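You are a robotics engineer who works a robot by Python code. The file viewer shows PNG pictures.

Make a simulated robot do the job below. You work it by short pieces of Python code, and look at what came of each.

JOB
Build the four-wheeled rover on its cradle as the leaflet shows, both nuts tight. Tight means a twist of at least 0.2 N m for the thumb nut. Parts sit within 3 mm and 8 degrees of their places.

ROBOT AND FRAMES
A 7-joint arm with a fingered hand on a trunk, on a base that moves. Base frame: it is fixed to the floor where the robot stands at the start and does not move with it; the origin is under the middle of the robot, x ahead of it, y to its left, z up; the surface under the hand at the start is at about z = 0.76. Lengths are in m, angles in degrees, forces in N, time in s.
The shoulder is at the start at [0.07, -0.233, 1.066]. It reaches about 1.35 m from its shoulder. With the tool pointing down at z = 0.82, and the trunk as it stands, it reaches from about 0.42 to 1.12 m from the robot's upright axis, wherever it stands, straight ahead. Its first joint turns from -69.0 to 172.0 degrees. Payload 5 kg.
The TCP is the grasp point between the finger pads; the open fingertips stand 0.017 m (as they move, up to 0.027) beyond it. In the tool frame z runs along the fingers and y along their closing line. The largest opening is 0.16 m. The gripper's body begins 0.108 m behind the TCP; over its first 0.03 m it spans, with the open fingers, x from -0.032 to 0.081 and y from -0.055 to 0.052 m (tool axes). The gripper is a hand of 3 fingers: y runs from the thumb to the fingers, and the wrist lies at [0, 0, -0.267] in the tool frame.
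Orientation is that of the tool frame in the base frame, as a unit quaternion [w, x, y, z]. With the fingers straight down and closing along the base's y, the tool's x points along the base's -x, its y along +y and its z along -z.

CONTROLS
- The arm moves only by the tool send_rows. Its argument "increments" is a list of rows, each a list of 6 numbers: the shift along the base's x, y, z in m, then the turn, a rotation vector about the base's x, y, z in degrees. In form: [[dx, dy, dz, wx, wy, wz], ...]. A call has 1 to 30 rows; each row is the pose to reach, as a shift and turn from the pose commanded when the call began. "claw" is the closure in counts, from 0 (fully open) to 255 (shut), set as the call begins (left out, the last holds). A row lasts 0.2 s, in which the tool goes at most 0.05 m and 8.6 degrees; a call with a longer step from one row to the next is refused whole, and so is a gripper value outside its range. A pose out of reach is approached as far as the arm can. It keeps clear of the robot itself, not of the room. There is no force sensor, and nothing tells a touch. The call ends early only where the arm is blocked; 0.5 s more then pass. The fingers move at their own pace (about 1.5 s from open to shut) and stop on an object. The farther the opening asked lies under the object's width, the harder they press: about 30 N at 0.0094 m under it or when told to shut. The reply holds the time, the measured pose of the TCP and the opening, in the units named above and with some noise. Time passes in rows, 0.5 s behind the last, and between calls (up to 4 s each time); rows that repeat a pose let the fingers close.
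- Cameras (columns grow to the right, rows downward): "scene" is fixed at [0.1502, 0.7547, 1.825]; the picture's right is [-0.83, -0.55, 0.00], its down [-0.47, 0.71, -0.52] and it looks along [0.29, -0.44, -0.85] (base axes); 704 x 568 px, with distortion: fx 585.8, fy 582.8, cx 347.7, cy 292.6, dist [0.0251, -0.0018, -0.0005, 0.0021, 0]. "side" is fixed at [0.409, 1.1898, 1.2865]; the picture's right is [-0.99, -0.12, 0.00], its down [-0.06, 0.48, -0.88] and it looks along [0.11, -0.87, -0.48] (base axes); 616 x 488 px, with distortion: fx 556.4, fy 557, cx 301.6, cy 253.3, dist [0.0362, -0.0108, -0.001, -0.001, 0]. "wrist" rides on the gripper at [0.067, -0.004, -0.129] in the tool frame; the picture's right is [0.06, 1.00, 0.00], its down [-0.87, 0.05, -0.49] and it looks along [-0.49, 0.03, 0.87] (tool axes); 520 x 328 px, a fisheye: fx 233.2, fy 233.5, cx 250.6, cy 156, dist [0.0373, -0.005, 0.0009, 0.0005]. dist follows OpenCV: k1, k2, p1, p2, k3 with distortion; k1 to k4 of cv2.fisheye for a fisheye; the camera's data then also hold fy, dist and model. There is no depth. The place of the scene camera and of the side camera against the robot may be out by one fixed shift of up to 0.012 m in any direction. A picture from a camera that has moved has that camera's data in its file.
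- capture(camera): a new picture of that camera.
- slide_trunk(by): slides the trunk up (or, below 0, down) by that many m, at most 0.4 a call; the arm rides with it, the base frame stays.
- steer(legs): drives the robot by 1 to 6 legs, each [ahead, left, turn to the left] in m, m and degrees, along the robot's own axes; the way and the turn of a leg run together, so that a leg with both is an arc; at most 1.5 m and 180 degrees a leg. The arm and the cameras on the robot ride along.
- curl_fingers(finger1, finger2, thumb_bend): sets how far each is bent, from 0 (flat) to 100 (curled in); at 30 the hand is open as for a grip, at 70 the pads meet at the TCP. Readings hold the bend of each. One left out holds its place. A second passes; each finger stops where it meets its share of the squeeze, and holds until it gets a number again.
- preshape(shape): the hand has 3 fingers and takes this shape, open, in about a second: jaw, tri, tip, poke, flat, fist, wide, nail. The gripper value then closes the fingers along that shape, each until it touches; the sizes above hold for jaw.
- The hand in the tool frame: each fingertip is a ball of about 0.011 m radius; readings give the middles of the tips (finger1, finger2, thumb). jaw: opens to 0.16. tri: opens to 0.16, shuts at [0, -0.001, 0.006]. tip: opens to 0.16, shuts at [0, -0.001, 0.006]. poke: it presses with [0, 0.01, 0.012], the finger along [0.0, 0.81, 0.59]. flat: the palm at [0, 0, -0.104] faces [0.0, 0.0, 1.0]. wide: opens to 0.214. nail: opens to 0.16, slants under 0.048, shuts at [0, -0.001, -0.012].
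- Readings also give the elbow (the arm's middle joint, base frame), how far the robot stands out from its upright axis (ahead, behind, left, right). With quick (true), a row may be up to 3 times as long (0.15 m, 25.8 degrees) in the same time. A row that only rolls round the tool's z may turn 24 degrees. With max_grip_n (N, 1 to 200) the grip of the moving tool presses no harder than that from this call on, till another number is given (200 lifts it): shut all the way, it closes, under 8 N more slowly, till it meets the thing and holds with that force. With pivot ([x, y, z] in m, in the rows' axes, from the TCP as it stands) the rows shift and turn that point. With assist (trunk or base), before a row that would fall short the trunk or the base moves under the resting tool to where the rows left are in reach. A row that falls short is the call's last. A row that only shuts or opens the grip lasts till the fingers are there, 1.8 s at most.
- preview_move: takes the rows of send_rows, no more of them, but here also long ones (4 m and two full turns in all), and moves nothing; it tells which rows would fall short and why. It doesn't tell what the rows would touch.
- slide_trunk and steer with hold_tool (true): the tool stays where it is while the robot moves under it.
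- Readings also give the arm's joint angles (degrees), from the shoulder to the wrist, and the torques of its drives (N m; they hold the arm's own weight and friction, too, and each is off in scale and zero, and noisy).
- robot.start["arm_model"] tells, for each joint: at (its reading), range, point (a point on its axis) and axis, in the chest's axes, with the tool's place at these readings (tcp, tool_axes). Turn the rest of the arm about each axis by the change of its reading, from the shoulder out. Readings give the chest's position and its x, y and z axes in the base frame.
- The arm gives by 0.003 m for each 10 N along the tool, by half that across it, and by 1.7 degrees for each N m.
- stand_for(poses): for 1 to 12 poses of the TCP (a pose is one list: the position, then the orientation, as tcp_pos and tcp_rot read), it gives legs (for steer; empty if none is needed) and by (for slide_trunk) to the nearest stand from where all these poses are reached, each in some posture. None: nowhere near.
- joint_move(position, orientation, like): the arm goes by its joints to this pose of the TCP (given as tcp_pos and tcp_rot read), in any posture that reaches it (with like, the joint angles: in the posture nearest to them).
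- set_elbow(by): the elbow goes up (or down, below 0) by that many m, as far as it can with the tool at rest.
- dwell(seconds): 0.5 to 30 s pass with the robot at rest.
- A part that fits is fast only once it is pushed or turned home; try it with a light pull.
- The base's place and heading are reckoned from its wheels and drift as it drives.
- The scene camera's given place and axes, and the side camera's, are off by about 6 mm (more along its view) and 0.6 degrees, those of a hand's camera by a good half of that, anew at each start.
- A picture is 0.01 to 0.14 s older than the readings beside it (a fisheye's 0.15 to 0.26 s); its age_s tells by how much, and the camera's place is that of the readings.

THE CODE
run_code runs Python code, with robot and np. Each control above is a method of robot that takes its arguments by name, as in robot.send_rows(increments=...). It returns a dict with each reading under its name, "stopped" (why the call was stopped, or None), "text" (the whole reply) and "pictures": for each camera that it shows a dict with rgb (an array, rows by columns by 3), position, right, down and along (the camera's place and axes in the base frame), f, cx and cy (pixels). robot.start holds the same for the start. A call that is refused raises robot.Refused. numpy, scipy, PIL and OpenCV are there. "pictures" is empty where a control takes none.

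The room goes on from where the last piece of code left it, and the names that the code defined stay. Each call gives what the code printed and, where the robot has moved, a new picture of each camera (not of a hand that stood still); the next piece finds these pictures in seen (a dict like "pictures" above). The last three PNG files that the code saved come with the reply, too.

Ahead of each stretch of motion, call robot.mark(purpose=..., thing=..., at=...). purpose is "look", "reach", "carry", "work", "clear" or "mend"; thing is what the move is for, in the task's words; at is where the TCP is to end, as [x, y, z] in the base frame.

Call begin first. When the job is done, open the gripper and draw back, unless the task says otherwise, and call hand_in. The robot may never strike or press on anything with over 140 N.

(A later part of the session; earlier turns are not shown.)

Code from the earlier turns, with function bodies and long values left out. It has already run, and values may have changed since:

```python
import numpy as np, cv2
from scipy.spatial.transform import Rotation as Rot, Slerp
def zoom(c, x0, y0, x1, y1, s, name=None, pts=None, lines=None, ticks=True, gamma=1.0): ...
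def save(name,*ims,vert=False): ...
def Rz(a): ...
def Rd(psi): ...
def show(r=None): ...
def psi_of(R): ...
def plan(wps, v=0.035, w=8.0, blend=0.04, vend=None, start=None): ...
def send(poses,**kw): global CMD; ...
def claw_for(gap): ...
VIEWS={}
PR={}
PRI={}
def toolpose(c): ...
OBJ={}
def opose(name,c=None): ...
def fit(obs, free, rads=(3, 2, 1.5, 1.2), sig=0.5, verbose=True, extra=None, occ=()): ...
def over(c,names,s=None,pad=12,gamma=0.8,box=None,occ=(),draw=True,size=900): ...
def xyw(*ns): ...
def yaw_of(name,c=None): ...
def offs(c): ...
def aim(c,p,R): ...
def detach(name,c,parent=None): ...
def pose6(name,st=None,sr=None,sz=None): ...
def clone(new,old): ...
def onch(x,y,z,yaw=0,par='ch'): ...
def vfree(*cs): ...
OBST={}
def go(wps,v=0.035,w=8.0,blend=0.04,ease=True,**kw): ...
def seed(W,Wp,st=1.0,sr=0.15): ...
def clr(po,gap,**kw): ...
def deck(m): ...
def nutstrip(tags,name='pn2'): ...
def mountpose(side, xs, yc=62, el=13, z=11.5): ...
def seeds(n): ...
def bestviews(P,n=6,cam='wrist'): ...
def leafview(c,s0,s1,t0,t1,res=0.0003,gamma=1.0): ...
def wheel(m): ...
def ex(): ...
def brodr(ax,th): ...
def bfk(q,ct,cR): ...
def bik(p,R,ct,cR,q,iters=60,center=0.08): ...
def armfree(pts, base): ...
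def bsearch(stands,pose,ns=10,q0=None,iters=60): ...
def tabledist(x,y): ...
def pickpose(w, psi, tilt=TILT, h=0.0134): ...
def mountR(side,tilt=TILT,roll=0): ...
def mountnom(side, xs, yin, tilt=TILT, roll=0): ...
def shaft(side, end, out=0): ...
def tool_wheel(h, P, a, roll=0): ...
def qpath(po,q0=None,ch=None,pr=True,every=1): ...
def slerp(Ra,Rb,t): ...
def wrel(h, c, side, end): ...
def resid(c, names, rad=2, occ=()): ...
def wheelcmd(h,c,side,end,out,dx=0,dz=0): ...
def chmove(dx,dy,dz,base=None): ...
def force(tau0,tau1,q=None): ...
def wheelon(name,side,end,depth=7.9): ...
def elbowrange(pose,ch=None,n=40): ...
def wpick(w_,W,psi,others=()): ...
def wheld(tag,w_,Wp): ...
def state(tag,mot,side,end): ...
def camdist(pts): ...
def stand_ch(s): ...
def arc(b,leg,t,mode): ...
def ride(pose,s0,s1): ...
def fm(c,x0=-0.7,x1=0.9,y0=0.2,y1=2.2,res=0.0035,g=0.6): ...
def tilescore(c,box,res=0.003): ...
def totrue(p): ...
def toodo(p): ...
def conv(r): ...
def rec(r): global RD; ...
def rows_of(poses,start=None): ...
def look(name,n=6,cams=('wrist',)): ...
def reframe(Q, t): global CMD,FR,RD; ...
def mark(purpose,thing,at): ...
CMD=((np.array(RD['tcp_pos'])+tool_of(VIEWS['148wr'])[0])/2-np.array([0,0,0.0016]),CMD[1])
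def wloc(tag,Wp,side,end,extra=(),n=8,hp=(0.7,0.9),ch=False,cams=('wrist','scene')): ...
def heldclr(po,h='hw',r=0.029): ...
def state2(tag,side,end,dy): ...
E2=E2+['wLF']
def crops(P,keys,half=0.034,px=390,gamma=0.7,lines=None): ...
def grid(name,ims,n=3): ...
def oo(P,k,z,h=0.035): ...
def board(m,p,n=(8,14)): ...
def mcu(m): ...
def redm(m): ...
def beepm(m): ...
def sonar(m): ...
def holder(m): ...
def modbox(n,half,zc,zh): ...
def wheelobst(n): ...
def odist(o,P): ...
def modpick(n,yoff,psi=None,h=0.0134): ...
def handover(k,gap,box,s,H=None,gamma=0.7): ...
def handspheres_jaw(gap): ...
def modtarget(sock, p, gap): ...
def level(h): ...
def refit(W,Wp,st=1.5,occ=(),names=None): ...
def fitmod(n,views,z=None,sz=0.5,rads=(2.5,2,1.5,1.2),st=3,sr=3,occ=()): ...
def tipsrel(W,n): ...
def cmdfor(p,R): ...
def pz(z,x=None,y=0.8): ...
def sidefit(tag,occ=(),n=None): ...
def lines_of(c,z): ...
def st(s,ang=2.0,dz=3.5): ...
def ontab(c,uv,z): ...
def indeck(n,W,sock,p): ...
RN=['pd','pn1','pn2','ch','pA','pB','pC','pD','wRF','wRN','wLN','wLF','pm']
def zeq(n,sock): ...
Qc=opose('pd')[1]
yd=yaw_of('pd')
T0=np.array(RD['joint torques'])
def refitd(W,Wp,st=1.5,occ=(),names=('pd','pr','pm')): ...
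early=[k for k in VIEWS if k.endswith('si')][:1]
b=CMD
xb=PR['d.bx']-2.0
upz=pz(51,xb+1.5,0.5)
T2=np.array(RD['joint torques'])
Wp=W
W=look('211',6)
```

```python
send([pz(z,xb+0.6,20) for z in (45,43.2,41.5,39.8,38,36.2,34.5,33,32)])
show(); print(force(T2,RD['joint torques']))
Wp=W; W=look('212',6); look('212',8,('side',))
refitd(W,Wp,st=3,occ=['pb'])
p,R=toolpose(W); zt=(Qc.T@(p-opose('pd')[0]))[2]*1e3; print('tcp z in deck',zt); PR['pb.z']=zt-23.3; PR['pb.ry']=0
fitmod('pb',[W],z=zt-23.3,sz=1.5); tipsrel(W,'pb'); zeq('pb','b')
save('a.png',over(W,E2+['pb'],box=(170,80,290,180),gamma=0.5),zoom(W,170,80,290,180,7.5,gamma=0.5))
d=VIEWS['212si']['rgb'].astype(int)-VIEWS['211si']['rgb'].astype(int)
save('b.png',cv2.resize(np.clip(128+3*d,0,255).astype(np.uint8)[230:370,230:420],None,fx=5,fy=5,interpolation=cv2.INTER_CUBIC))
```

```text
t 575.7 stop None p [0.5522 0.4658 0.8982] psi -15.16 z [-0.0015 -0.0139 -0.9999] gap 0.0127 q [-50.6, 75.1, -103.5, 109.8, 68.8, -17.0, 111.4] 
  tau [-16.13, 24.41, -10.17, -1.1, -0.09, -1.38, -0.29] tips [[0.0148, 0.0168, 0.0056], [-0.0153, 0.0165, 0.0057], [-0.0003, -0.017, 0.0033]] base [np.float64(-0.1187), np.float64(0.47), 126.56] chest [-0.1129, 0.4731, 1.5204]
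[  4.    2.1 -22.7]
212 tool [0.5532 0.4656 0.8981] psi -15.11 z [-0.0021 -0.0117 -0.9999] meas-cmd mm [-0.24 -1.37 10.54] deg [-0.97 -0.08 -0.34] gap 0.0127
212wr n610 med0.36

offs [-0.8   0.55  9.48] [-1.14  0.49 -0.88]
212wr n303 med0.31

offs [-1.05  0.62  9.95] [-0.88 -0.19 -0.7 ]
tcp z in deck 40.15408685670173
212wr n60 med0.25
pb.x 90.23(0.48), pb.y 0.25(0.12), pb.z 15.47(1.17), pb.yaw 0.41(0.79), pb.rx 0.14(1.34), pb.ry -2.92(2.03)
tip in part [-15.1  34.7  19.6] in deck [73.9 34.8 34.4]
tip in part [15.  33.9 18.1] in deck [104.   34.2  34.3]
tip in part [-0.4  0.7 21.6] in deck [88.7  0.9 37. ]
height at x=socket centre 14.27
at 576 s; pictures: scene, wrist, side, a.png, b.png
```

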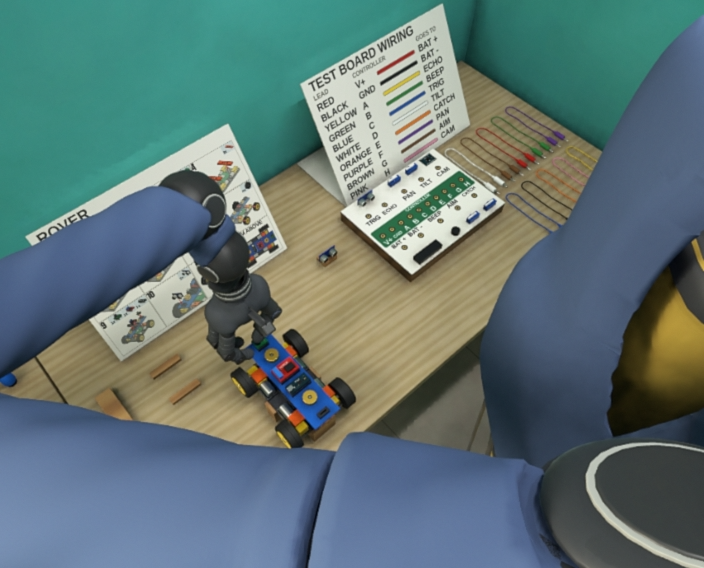

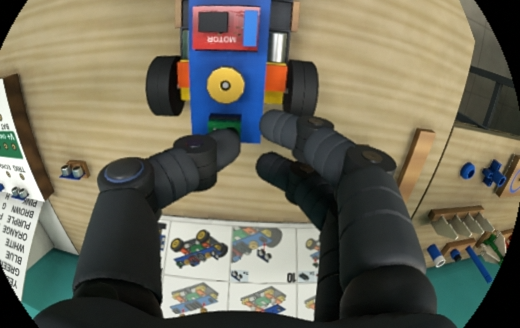

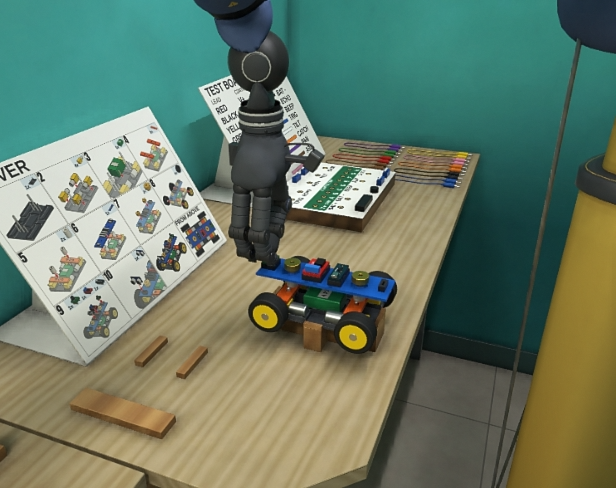

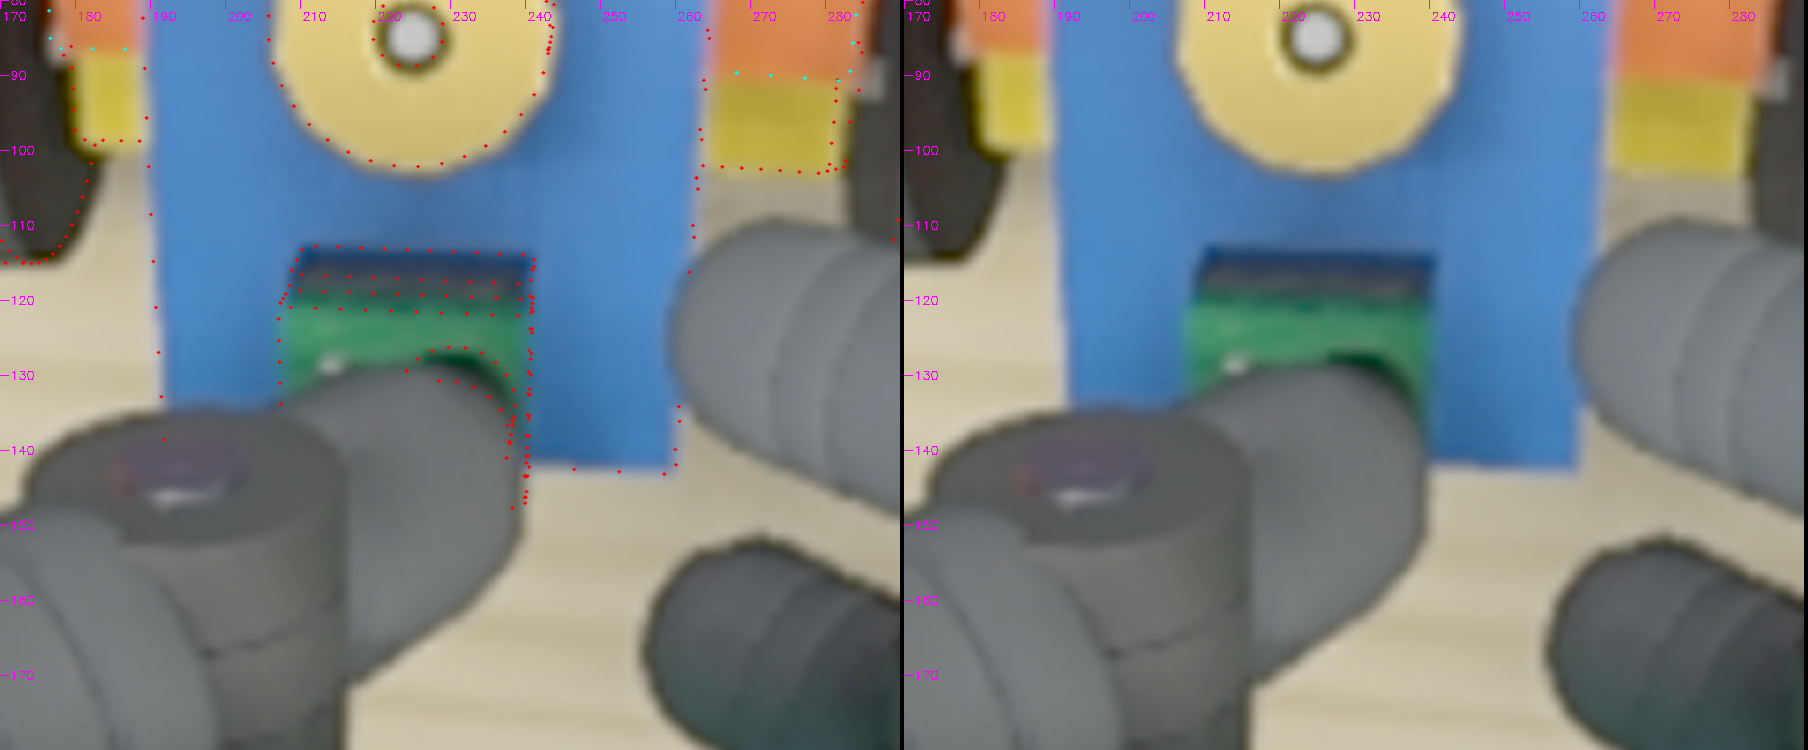

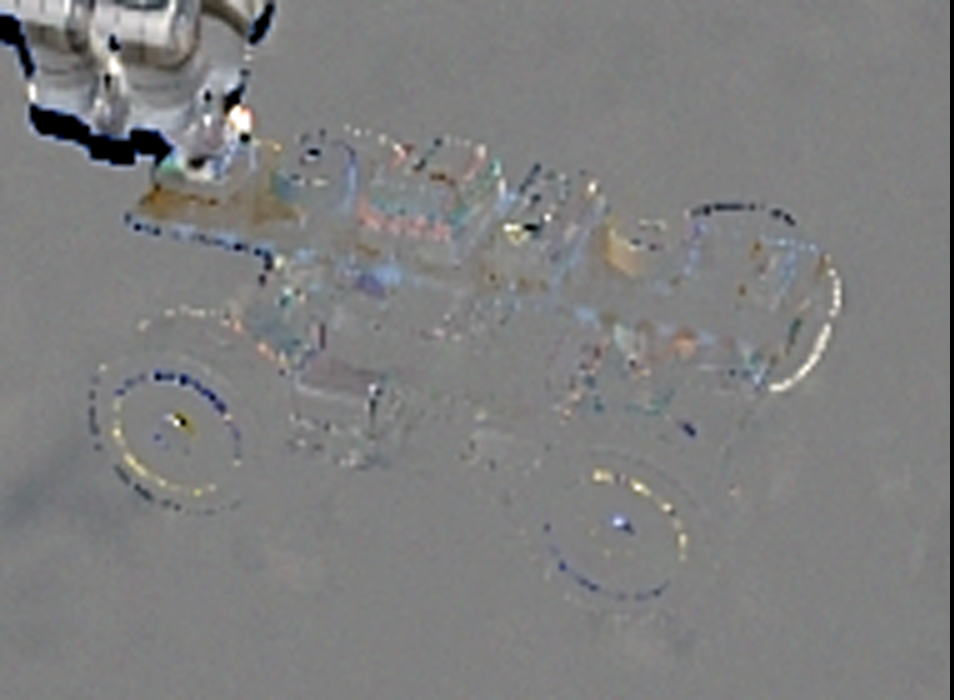

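```python
dpv=np.array([0.2,2.5,2.4])*1e-3; xm=PR['d.bx']
mark('reach','beeper module',pz(20.8,xm,-0.3)[0])
send([pz(37,xb+0.6,20),pz(43,xb+0.6,20),pz(47,xb+0.8,18)])
send([pz(48,xb+1.2,12),pz(47,xm,3),pz(41,xm,-0.3),pz(32,xm,-0.3),pz(25,xm,-0.3),pz(22,xm,-0.3),pz(20.8,xm,-0.3)],claw=claw_for(0.032))
show(); T3=np.array(RD['joint torques'])
Wp=W; W=look('213',8)
refitd(W,VIEWS['209wr'],occ=['pb'])
for k,v in dict(x=PR['d.bx'],y=0,z=14.4,yaw=0,rx=0,ry=0).items(): PR['pb.'+k]=v
fitmod('pb',[W],z=14.5,sz=2.0); tipsrel(W,'pb'); zeq('pb','b')
save('a.png',over(W,E2+['pb'],box=(195,95,305,185),gamma=0.5),zoom(W,195,95,305,185,8,gamma=0.5))
```

```text
t 578.4 stop None p [0.5512 0.4472 0.8777] psi -14.93 z [-0.0018  0.0022 -1.    ] gap 0.032 q [-49.6, 72.1, -104.2, 107.9, 69.8, -18.7, 110.6] 
  tau [-27.56, 26.61, -18.44, 4.35, -0.21, -0.26, -0.24] tips [[0.0149, 0.0263, 0.0064], [-0.0151, 0.0257, 0.0061], [0.0002, -0.0274, 0.0049]] base [np.float64(-0.1187), np.float64(0.47), 126.56] chest [-0.11, 0.4719, 1.5184]
213 tool [0.5509 0.4479 0.8798] psi -15.03 z [-0.001   0.0036 -1.    ] meas-cmd mm [1.13 1.   4.  ] deg [-0.09 -0.14 -0.26] gap 0.032
213wr n519 med0.38

offs [0.73 3.61 3.26] [-0.27  0.29 -0.69]
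213wr n202 med0.29

offs [0.9  3.87 3.39] [ 0.14 -0.49 -0.4 ]
213wr n98 med0.13
pb.x 90.86(0.33), pb.y 0.01(0.07), pb.z 13.89(0.64), pb.yaw 0.01(0.54), pb.rx 0.98(0.83), pb.ry -0.04(0.71)
tip in part [-14.4  27.6   1.2] in deck [76.4 27.6 15.6]
tip in part [15.6 26.9  1.6] in deck [106.4  26.9  16. ]
tip in part [  0.1 -26.1   3.2] in deck [ 90.9 -26.1  16.6]
height at x=socket centre 13.84
at 578 s; pictures: scene, wrist, side, a.png
```

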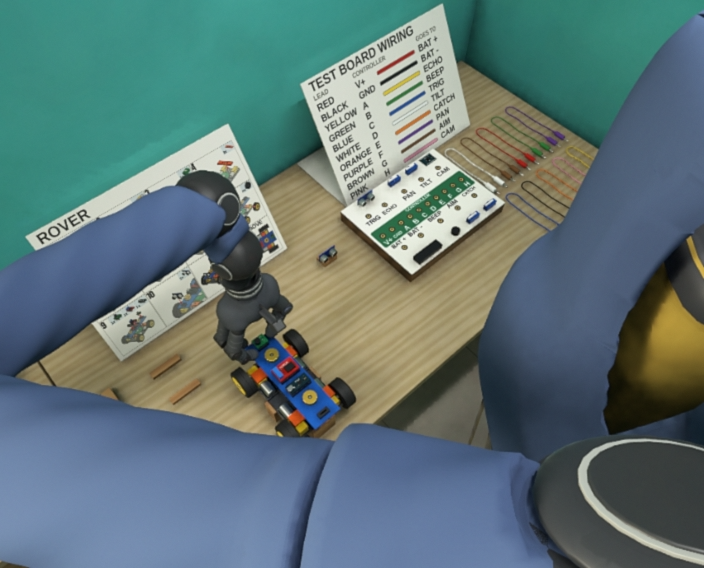

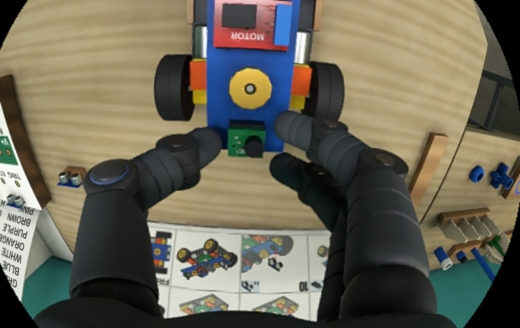

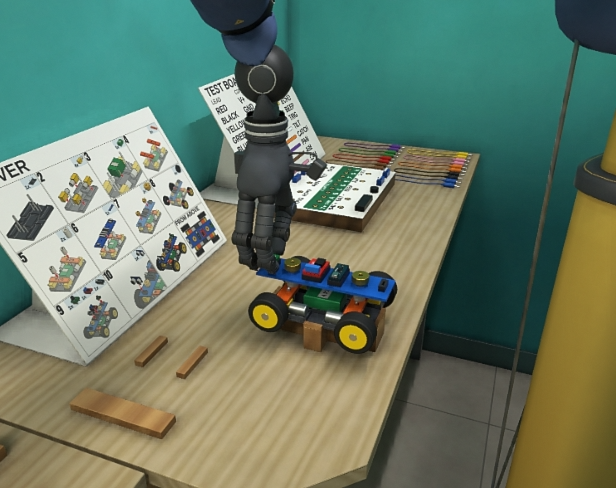

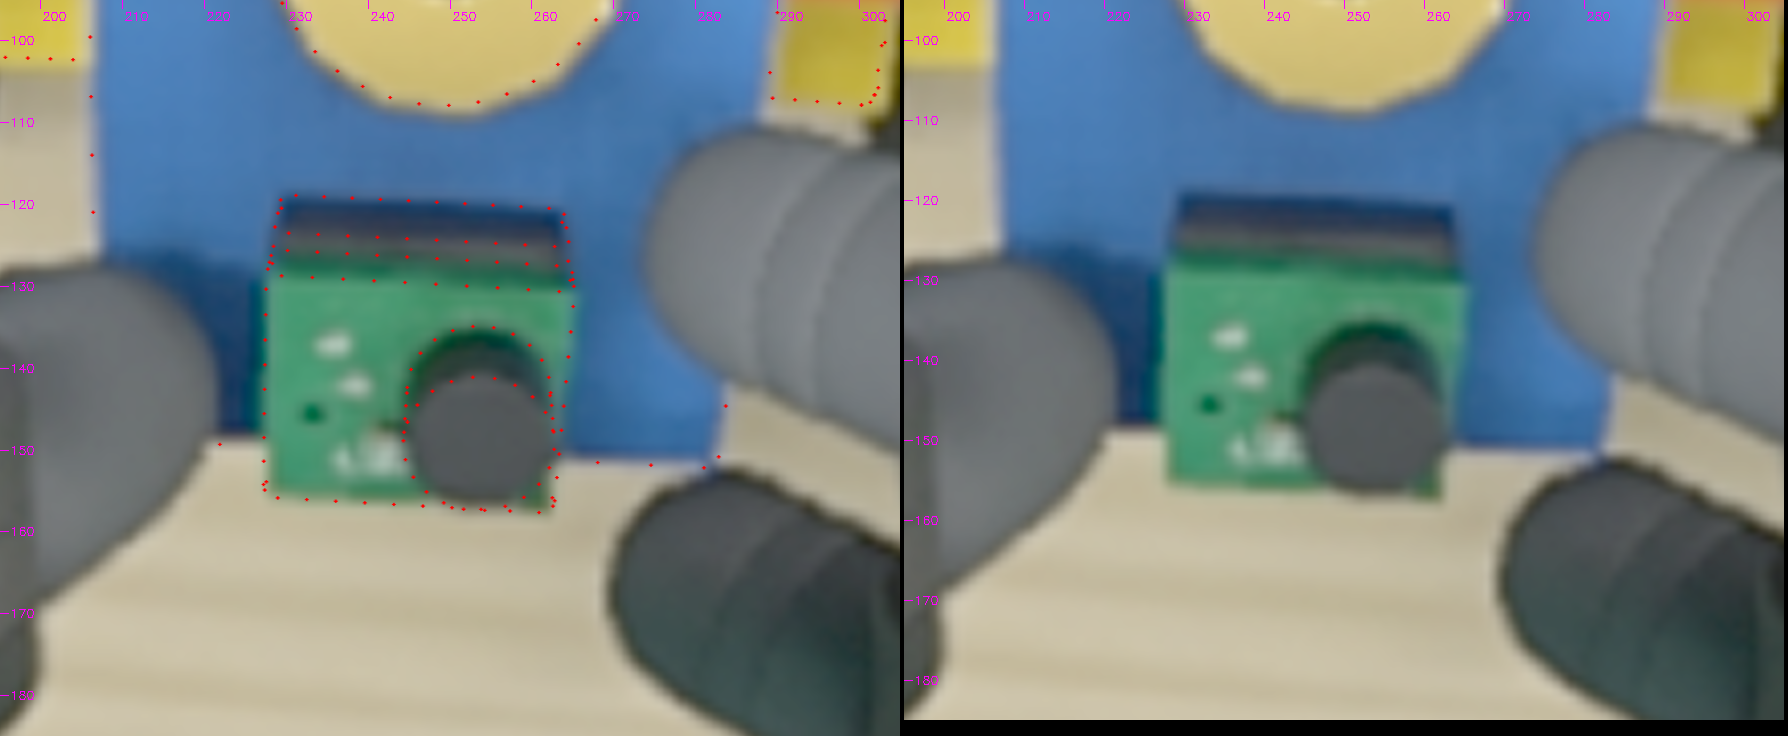

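```python
b=CMD; u=chmove(0,-1.3,-1.8,b)
mark('work','beeper module',u[0]+[0,0,0.005])
send([u,u,u],claw=claw_for(0.0178),max_grip_n=5)
show(); print(force(T3,RD['joint torques']))
send([chmove(0,0,d,u) for d in (0,1.5,3.2,4.6,5.2)])
show(); print(force(T3,RD['joint torques']))
Wb=look('214',8); look('214',10,('side',)); refitd(Wb,W,st=2.5,occ=['pb'])
fitmod('pb',[Wb],z=14.5,sz=3.0); tipsrel(Wb,'pb'); zeq('pb','b')
save('a.png',zoom(W,195,95,305,185,8,gamma=0.5),zoom(Wb,195,95,305,185,8,gamma=0.5))
d=VIEWS['214si']['rgb'].astype(int)-VIEWS['211si']['rgb'].astype(int)
save('b.png',cv2.resize(np.clip(128+3*d,0,255).astype(np.uint8)[230:370,230:420],None,fx=5,fy=5,interpolation=cv2.INTER_CUBIC))
```

```text
t 579.6 stop None p [0.5486 0.4451 0.8793] psi -14.93 z [-0.0018  0.0022 -1.    ] gap 0.0207 q [-49.6, 71.9, -104.1, 107.8, 69.9, -18.8, 110.4] 
  tau [-26.01, 25.03, -16.95, 3.11, -0.7, -0.21, -0.21] tips [[0.0159, 0.0196, 0.006], [-0.0153, 0.0209, 0.0061], [0.0001, -0.0217, 0.0043]] base [np.float64(-0.1186), np.float64(0.47), 126.56] chest [-0.1106, 0.472, 1.5185]
[ 0.6 -1.2 -5.5]
t 581.1 stop None p [0.5503 0.4463 0.8804] psi -14.93 z [-0.0018  0.0022 -1.    ] gap 0.0168 q [-49.7, 72.1, -104.2, 108.1, 70.0, -18.7, 110.3] 
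  tau [-26.83, 26.29, -17.97, 4.34, -0.16, -0.16, -0.26] tips [[0.0155, 0.017, 0.0047], [-0.0143, 0.017, 0.0048], [0.0004, -0.0165, 0.0037]] base [np.float64(-0.1186), np.float64(0.47), 126.56] chest [-0.11, 0.4719, 1.5184]
[-0.4  0.  -1. ]
214 tool [0.5508 0.4466 0.8808] psi -15.08 z [ 0.0001  0.003  -1.    ] meas-cmd mm [1.37 0.91 1.58] deg [-0.13 -0.21 -0.3 ] gap 0.0168
214wr n485 med0.43

offs [0.17 3.02 0.19] [-0.22  0.34 -0.83]
214wr n194 med0.30

offs [0.26 3.26 0.68] [ 0.33 -0.42 -0.56]
214wr n72 med0.21
pb.x 90.70(0.54), pb.y -0.08(0.14), pb.z 14.27(1.05), pb.yaw -0.63(1.02), pb.rx 0.75(1.08), pb.ry -0.18(0.84)
tip in part [-15.5  16.3   3.5] in deck [75.4 16.3 18. ]
tip in part [14.3 16.4  3.4] in deck [105.2  16.1  17.9]
tip in part [ -0.2 -17.2   4.5] in deck [ 90.3 -17.3  18.6]
height at x=socket centre 13.92
at 581 s; pictures: scene, wrist, side, a.png, b.png
```

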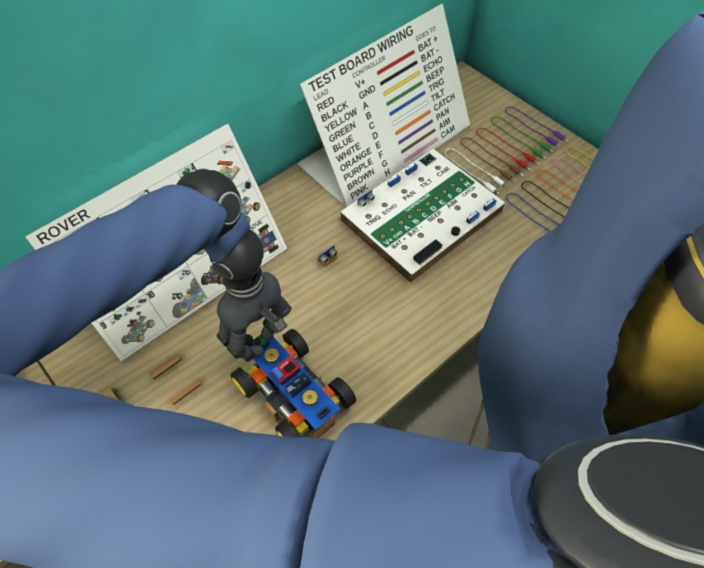

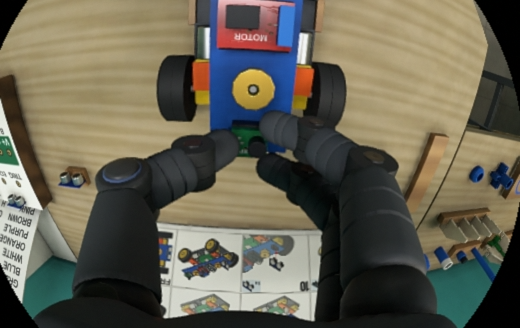

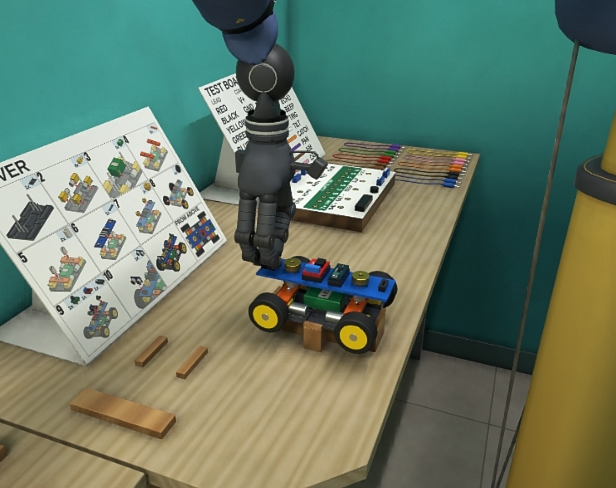

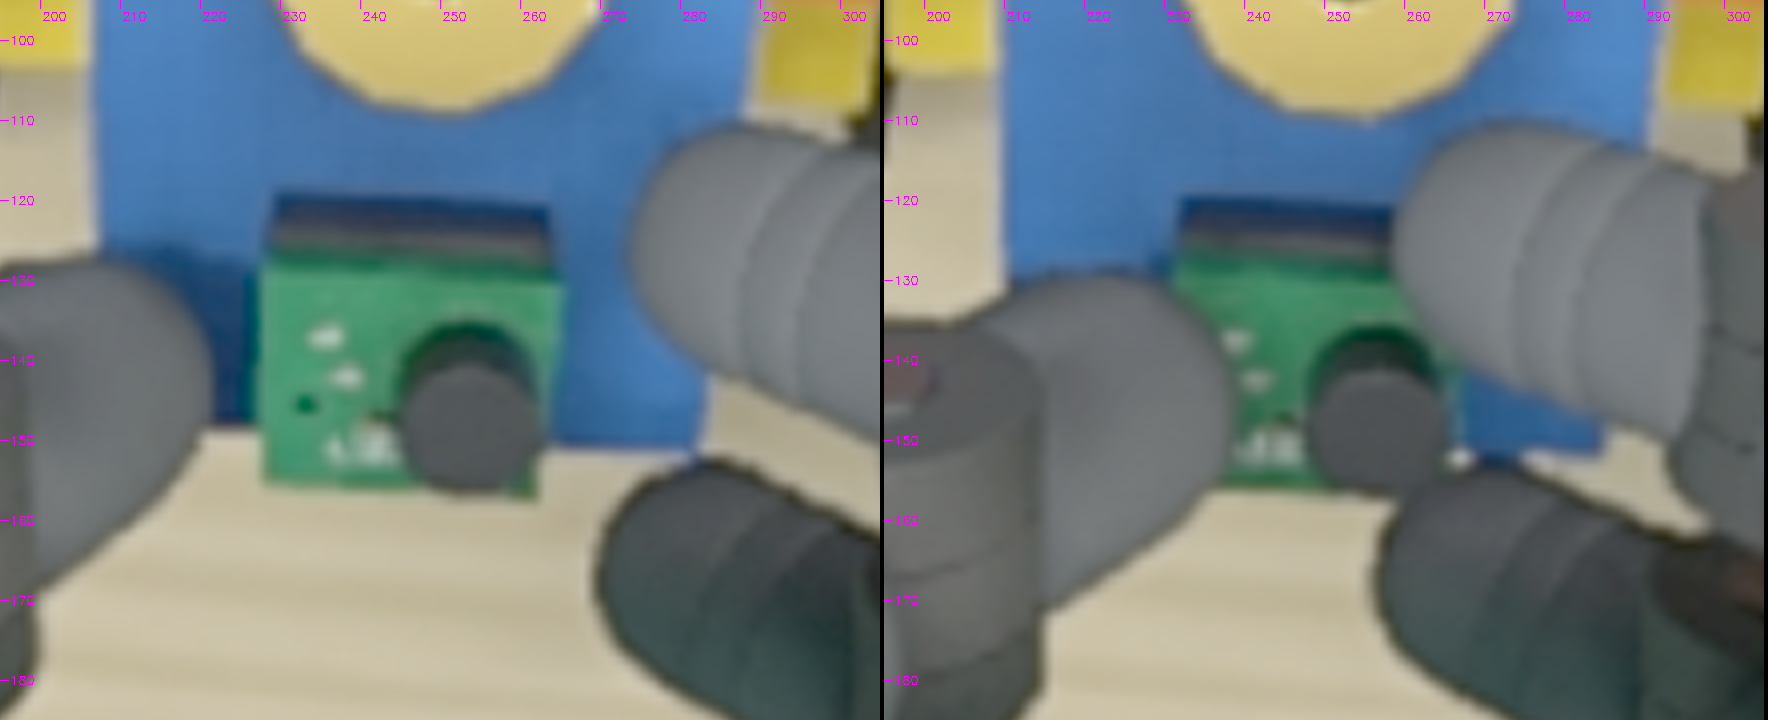

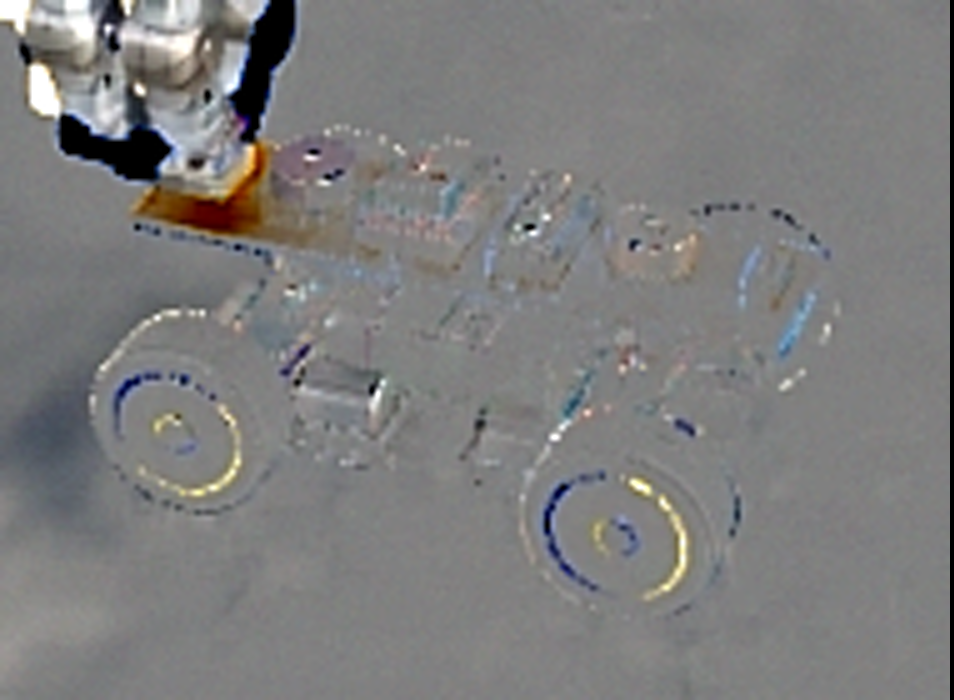

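```python
for k,v in dict(x=PR['d.bx'],y=0,z=13.95,yaw=0,rx=0,ry=0).items(): PR['pb.'+k]=v
E2.append('pb'); RN.append('pb')
print({k:round(v,2) for k,v in PR.items() if k.startswith(('n.','ho.','pn1.','hol.','son.'))})
ts,Rs=opose('son'); ps=ts+Rs@np.array([-6.0,0,-0.5])*1e-3; Rsn=Rd(yaw_of('son')+90); print(ps,psi_of(Rsn))
dpv=np.array([0.3,1.9,2.6])*1e-3; dRv=Rot.from_rotvec(np.radians([0.0,-0.25,-0.25])).as_matrix()
hov=cmdfor(ps+[0,0,0.032],Rsn); b=CMD
wps=[(b[0]+[0,0,0.03],b[1]),(np.array([0.575,0.37,0.905]),Rd(10)),(hov[0]+[-0.002,0.025,0.035],Rd(68)),(hov[0]+[0,0,0.010],hov[1]),hov]
po=plan(wps,v=0.035,w=8,blend=0.04); print(len(po)); clr(po[1:]+[(ps,Rsn)],0.027,skip=('son',)); qpath(po+[(ps,Rsn)],every=3)
tS=onch(PR['d.sx'],0,PR['d.sh']+PR['sn.h'],par='pd')[0]; pS=tS+Qc@np.array([-6,0,-0.5])*1e-3; print(pS)
clr([(pS+[0,0,0.012],Rd(yd+90)),(pS,Rd(yd+90))],0.0134)
```

```text
{'n.r': 12.65, 'n.h': 9.49, 'n.ri': 3.2, 'n.rc': 5.88, 'n.H': 13.48, 'pn1.x': -53.87, 'pn1.y': -0.04, 'pn1.z': 68.51, 'pn1.yaw': 0.0, 'pn1.rx': 0, 'pn1.ry': 0, 'ho.a': 13.88, 'ho.b': 17.67, 'ho.h': 9.35, 'son.x': 599.7, 'son.y': 168.47, 'son.z': 792.55, 'son.yaw': -14.62, 'son.rx': 0.0, 'son.ry': 0.0, 'hol.x': 599.27, 'hol.y': 168.59, 'hol.z': 769.99, 'hol.yaw': -14.67, 'hol.rx': 0.0, 'hol.ry': 0.0}
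[0.5939 0.17   0.792 ] 75.38372204002084
17
{'skB': (23.4, 0, 0), 'stud2': (22.2, 0, 0)} rows 17 ik err 0.0000 margin (6.4, 8, array([ -57.,   53., -106.,   88.,   78.,  -19.,   47.])) q end [ -57.   42. -103.   72.   72.  -19.   28.]
0 [0.549 0.446 0.891] [ -49.   73. -106.  109.   71.  -18.  110.] dq 1 e 0.0000 m 13 free 0.315 elb [0.55 0.85 1.39]
3 [0.567 0.391 0.906] [ -51.   68. -109.  104.   76.  -18.   91.] dq 8 e 0.0000 m 8 free 0.285 elb [0.56 0.8  1.37]
6 [0.58  0.32  0.891] [ -54.   60. -108.   97.   78.  -19.   69.] dq 8 e 0.0000 m 6 free 0.255 elb [0.57 0.74 1.34]
9 [0.586 0.249 0.872] [ -57.   53. -107.   88.   78.  -19.   47.] dq 7 e 0.0000 m 6 free 0.229 elb [0.56 0.66 1.32]
12 [0.592 0.182 0.845] [ -58.   45. -106.   78.   77.  -20.   28.] dq 5 e 0.0000 m 7 free 0.205 elb [0.55 0.59 1.3 ]
15 [0.594 0.168 0.822] [ -58.   43. -105.   74.   75.  -19.   26.] dq 0 e 0.0000 m 8 free 0.194 elb [0.54 0.58 1.29]
17 [0.594 0.17  0.792] [ -57.   42. -104.   71.   72.  -20.   28.] dq 3 e 0.0000 m 9 free 0.180 elb [0.54 0.57 1.28]
[0.3714 0.4975 0.8885]
{'deck': (13.4, 1, 49), 'skS': (7.9, 1, 24), 'stud1': (-1.5, 1, 49)} rows 2 ik err 0.0000 margin (12.6, 0, array([ -42.,   74., -104.,  130.,   71.,  -30.,    2.])) q end [ -42.   74. -103.  129.   70.  -31.    3.]
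at 581 s; pictures: none, as the robot has not moved
```

```python
wps=[(b[0]+[0,0,0.03],b[1]),(np.array([0.575,0.37,0.895]),Rd(10)),(hov[0]+[-0.002,0.025,0.03],Rd(68)),(hov[0]+[0,0,0.010],hov[1]),hov]
po=plan(wps,v=0.035,w=8,blend=0.04); clr(po[1:],0.027,skip=('son',))
mark('reach','sonar module',hov[0])
go(wps,v=0.035,w=8,blend=0.04,claw=claw_for(0.027),max_grip_n=30)
show()
W=look('215',8); look('215',12,('side','scene'))
vn=seed(W,VIEWS['205wr'],1.0)
fit([(W,['son','hol'])],xyw('son')+xyw('hol'),rads=(4,3,2,1.5,1.2))
save('a.png',over(W,['son','hol'],box=(190,80,310,190),gamma=0.6),zoom(W,190,80,310,190,7.5,gamma=0.6))
```

```text
{'deck': (25.4, 2, 0), 'skB': (20.6, 1, 0), 'stud2': (20.8, 0, 0)} rows 16 ik err 0.0000 margin (6.8, 8, array([ -57.,   53., -106.,   88.,   77.,  -19.,   47.])) q end [ -59.   43. -103.   74.   74.  -19.   26.]
t 585.6 stop None p [0.5943 0.1676 0.8242] psi 75.28 z [ 0.0006  0.0056 -1.    ] gap 0.028 q [-55.4, 42.5, -109.6, 73.0, 77.5, -22.5, 27.5] 
  tau [-49.27, 15.77, -17.94, 5.42, -0.29, -0.06, -0.22] tips [[0.0149, 0.0237, 0.0057], [-0.0157, 0.0235, 0.0061], [0.0002, -0.025, 0.0054]] base [np.float64(-0.1187), np.float64(0.47), 126.56] chest [-0.1088, 0.4691, 1.5206]
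215 tool [0.5951 0.1697 0.8256] psi 75.15 z [ 0.0007  0.0058 -1.    ] meas-cmd mm [1.46 1.58 4.15] deg [ 0.33 -0.29 -0.49] gap 0.028
215wr n203 med0.29
son.x 599.60(0.07), son.y 166.97(0.14), son.yaw -15.24(0.25), hol.x 600.12(0.13), hol.y 167.90(0.14), hol.yaw -14.38(0.53)
at 586 s; pictures: scene, wrist, side, a.png
```

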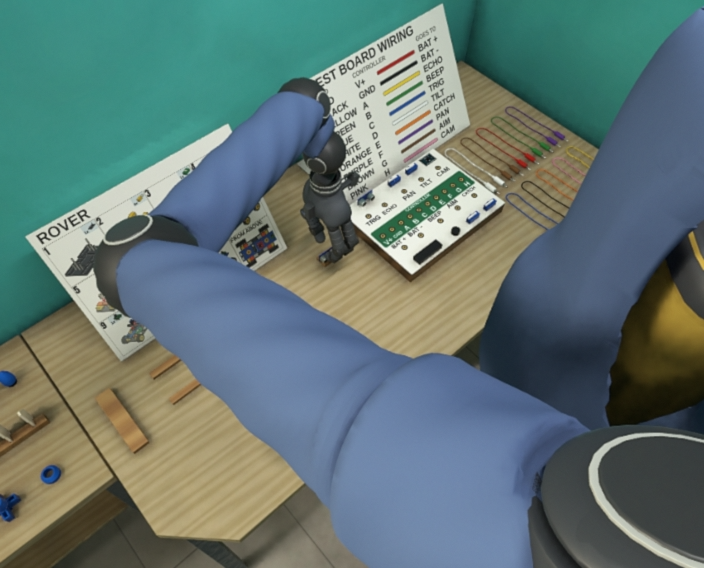

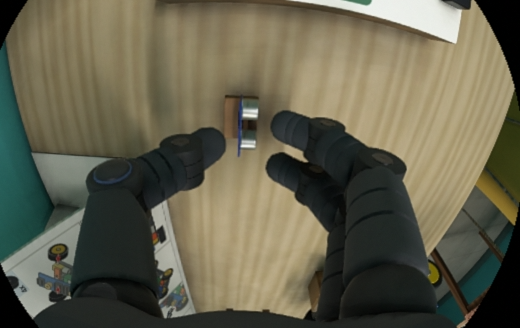

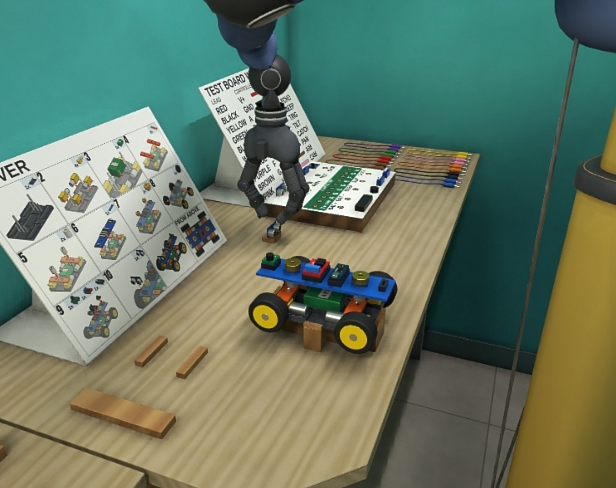

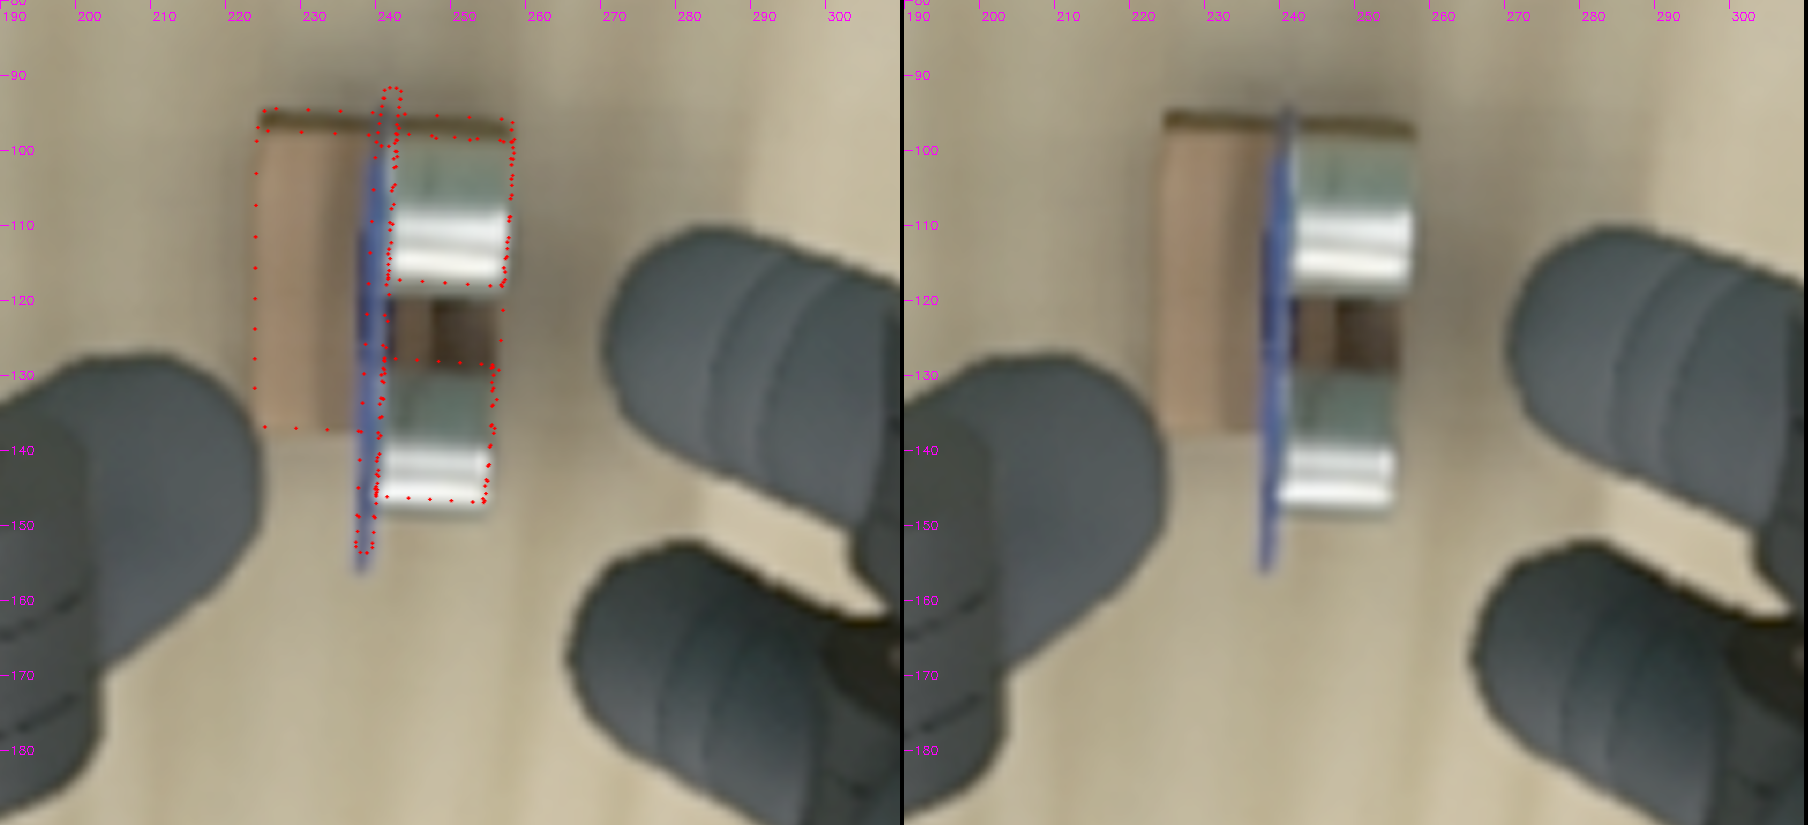

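```python
PR['son.y']=168.7; PR['son.x']=600.0
vs=[VIEWS[k] for k in('215wr','205wr','206wr','208wr')]
vv=vfree(*vs[1:])
for c in vs[1:]:
    for k in vfree(c)[:3]: PRI[k]=(PR[k],1.0)
sh=['sn.l','sn.cy','sn.cz','sn.r','sn.cl','sn.h']
for k in sh: PRI[k]=(PR[k],0.4)
fr=pose6('son',1.5,1.5)
fit([(c,['son','hol']) for c in vs],fr+xyw('hol')+sh+vv,rads=(1.5,1.2,1.0))
save('a.png',over(W,['son','hol'],box=(205,85,285,165),gamma=0.6,size=800),over(VIEWS['206wr'],['son','hol'],box=(155,0,255,85),gamma=0.6,size=900))
c=VIEWS['205si']; save('b.png',zoom(VIEWS['213si'],255,212,290,250,22,gamma=0.55))
```

```text
215wr n207 med0.30 | 205wr n204 med0.36 | 206wr n184 med0.20 | 208wr n206 med0.23
son.x 600.03(0.08), son.y 168.11(0.15), son.z 793.27(0.41), son.yaw -14.51(0.11), son.rx 0.04(0.42), son.ry -2.50(0.28), hol.x 600.50(0.09), hol.y 167.84(0.14), hol.yaw -14.68(0.31), sn.l 22.37(0.11), sn.cy 12.92(0.06), sn.cz 10.87(0.30), sn.r 7.93(0.05), sn.cl 12.02(0.07), sn.h 22.44(0.40)
Traceback (most recent call last):
  File "code342", line 11, in <module>
    c=VIEWS['205si']; save('b.png',zoom(VIEWS['213si'],255,212,290,250,22,gamma=0.55))
                                        ~~~~~^^^^^^^^^
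KeyError: '213si'
at 586 s; pictures: a.png
```

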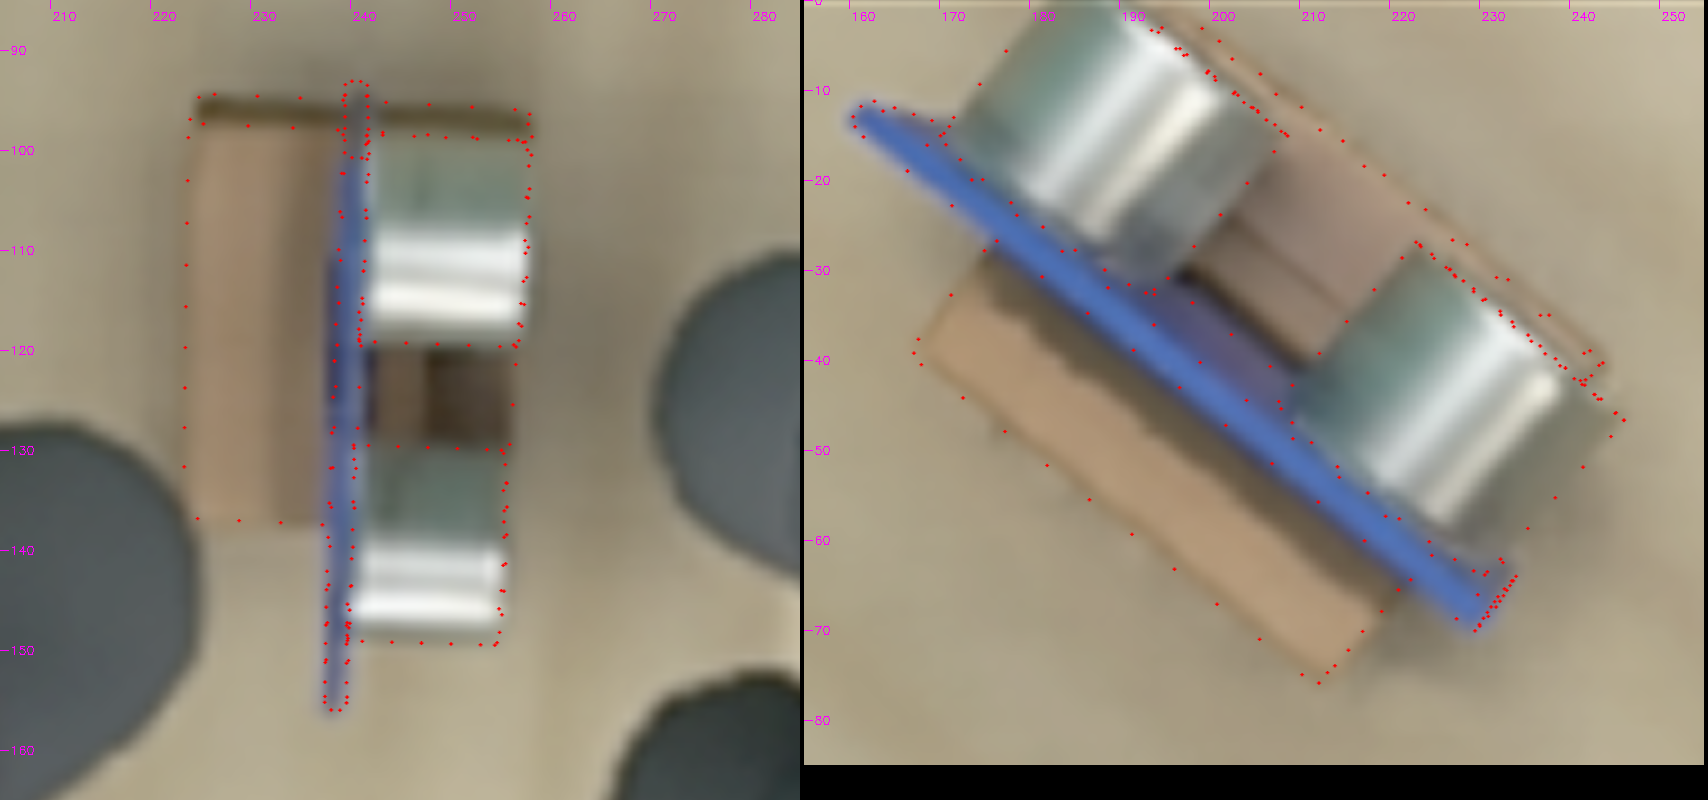

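```python
ts,Rs=opose('son'); Rsn=Rd(yaw_of('son')+90)
ps=ts+Rs@np.array([0,0,-6.5e-3])+Rz(yaw_of('son'))@np.array([-6.2,0,6.0])*1e-3; print(ps)
g=aim(W,ps,Rsn); mark('reach','sonar module',g[0])
T0=np.array(RD['joint torques']); a=CMD
send([(a[0]+(g[0]-a[0])*np.array([sx,sx,s]),slerp(a[1],g[1],sx)) for sx,s in ((0.35,0.15),(0.75,0.4),(1,0.68),(1,0.9),(1,1))])
show()
Wp=W; W=look('216',8); vn=seed(W,Wp,1.0)
fit([(W,['son','hol'])],vn,rads=(2,1.5,1.2,1.0))
print('offs',offs(W)[0]*1e3); tipsrel(W,'son')
save('a.png',over(W,['son','hol'],box=(190,85,310,195),gamma=0.6))
```

```text
[0.5943 0.1697 0.7928]
t 586.9 stop None p [0.5944 0.1687 0.7917] psi 75.69 z [ 0.0056 -0.0005 -1.    ] gap 0.028 q [-53.8, 41.6, -109.4, 70.7, 74.7, -23.0, 29.5] 
  tau [-48.43, 16.15, -18.47, 5.84, -0.25, -0.14, -0.32] tips [[0.0149, 0.0237, 0.0057], [-0.0157, 0.0235, 0.0061], [0.0002, -0.025, 0.0054]] base [np.float64(-0.1186), np.float64(0.47), 126.56] chest [-0.1106, 0.4694, 1.5192]
216 tool [0.5939 0.17   0.7926] psi 75.58 z [ 0.0023 -0.0016 -1.    ] meas-cmd mm [-0.07  1.74  2.65] deg [ 0.24 -0.42 -0.38] gap 0.028
216wr n162 med0.36

offs [0.1773 1.4401 2.5515]
tip in part [-30.  -15.   -5.1] in deck [ 182.4 -274.2  -70.6]
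tip in part [-29.9  15.6  -5.9] in deck [ 182.3 -243.6  -71.1]
tip in part [18.7 -0.2 -6.9] in deck [ 230.9 -259.1  -70.2]
at 587 s; pictures: scene, wrist, side, a.png
```

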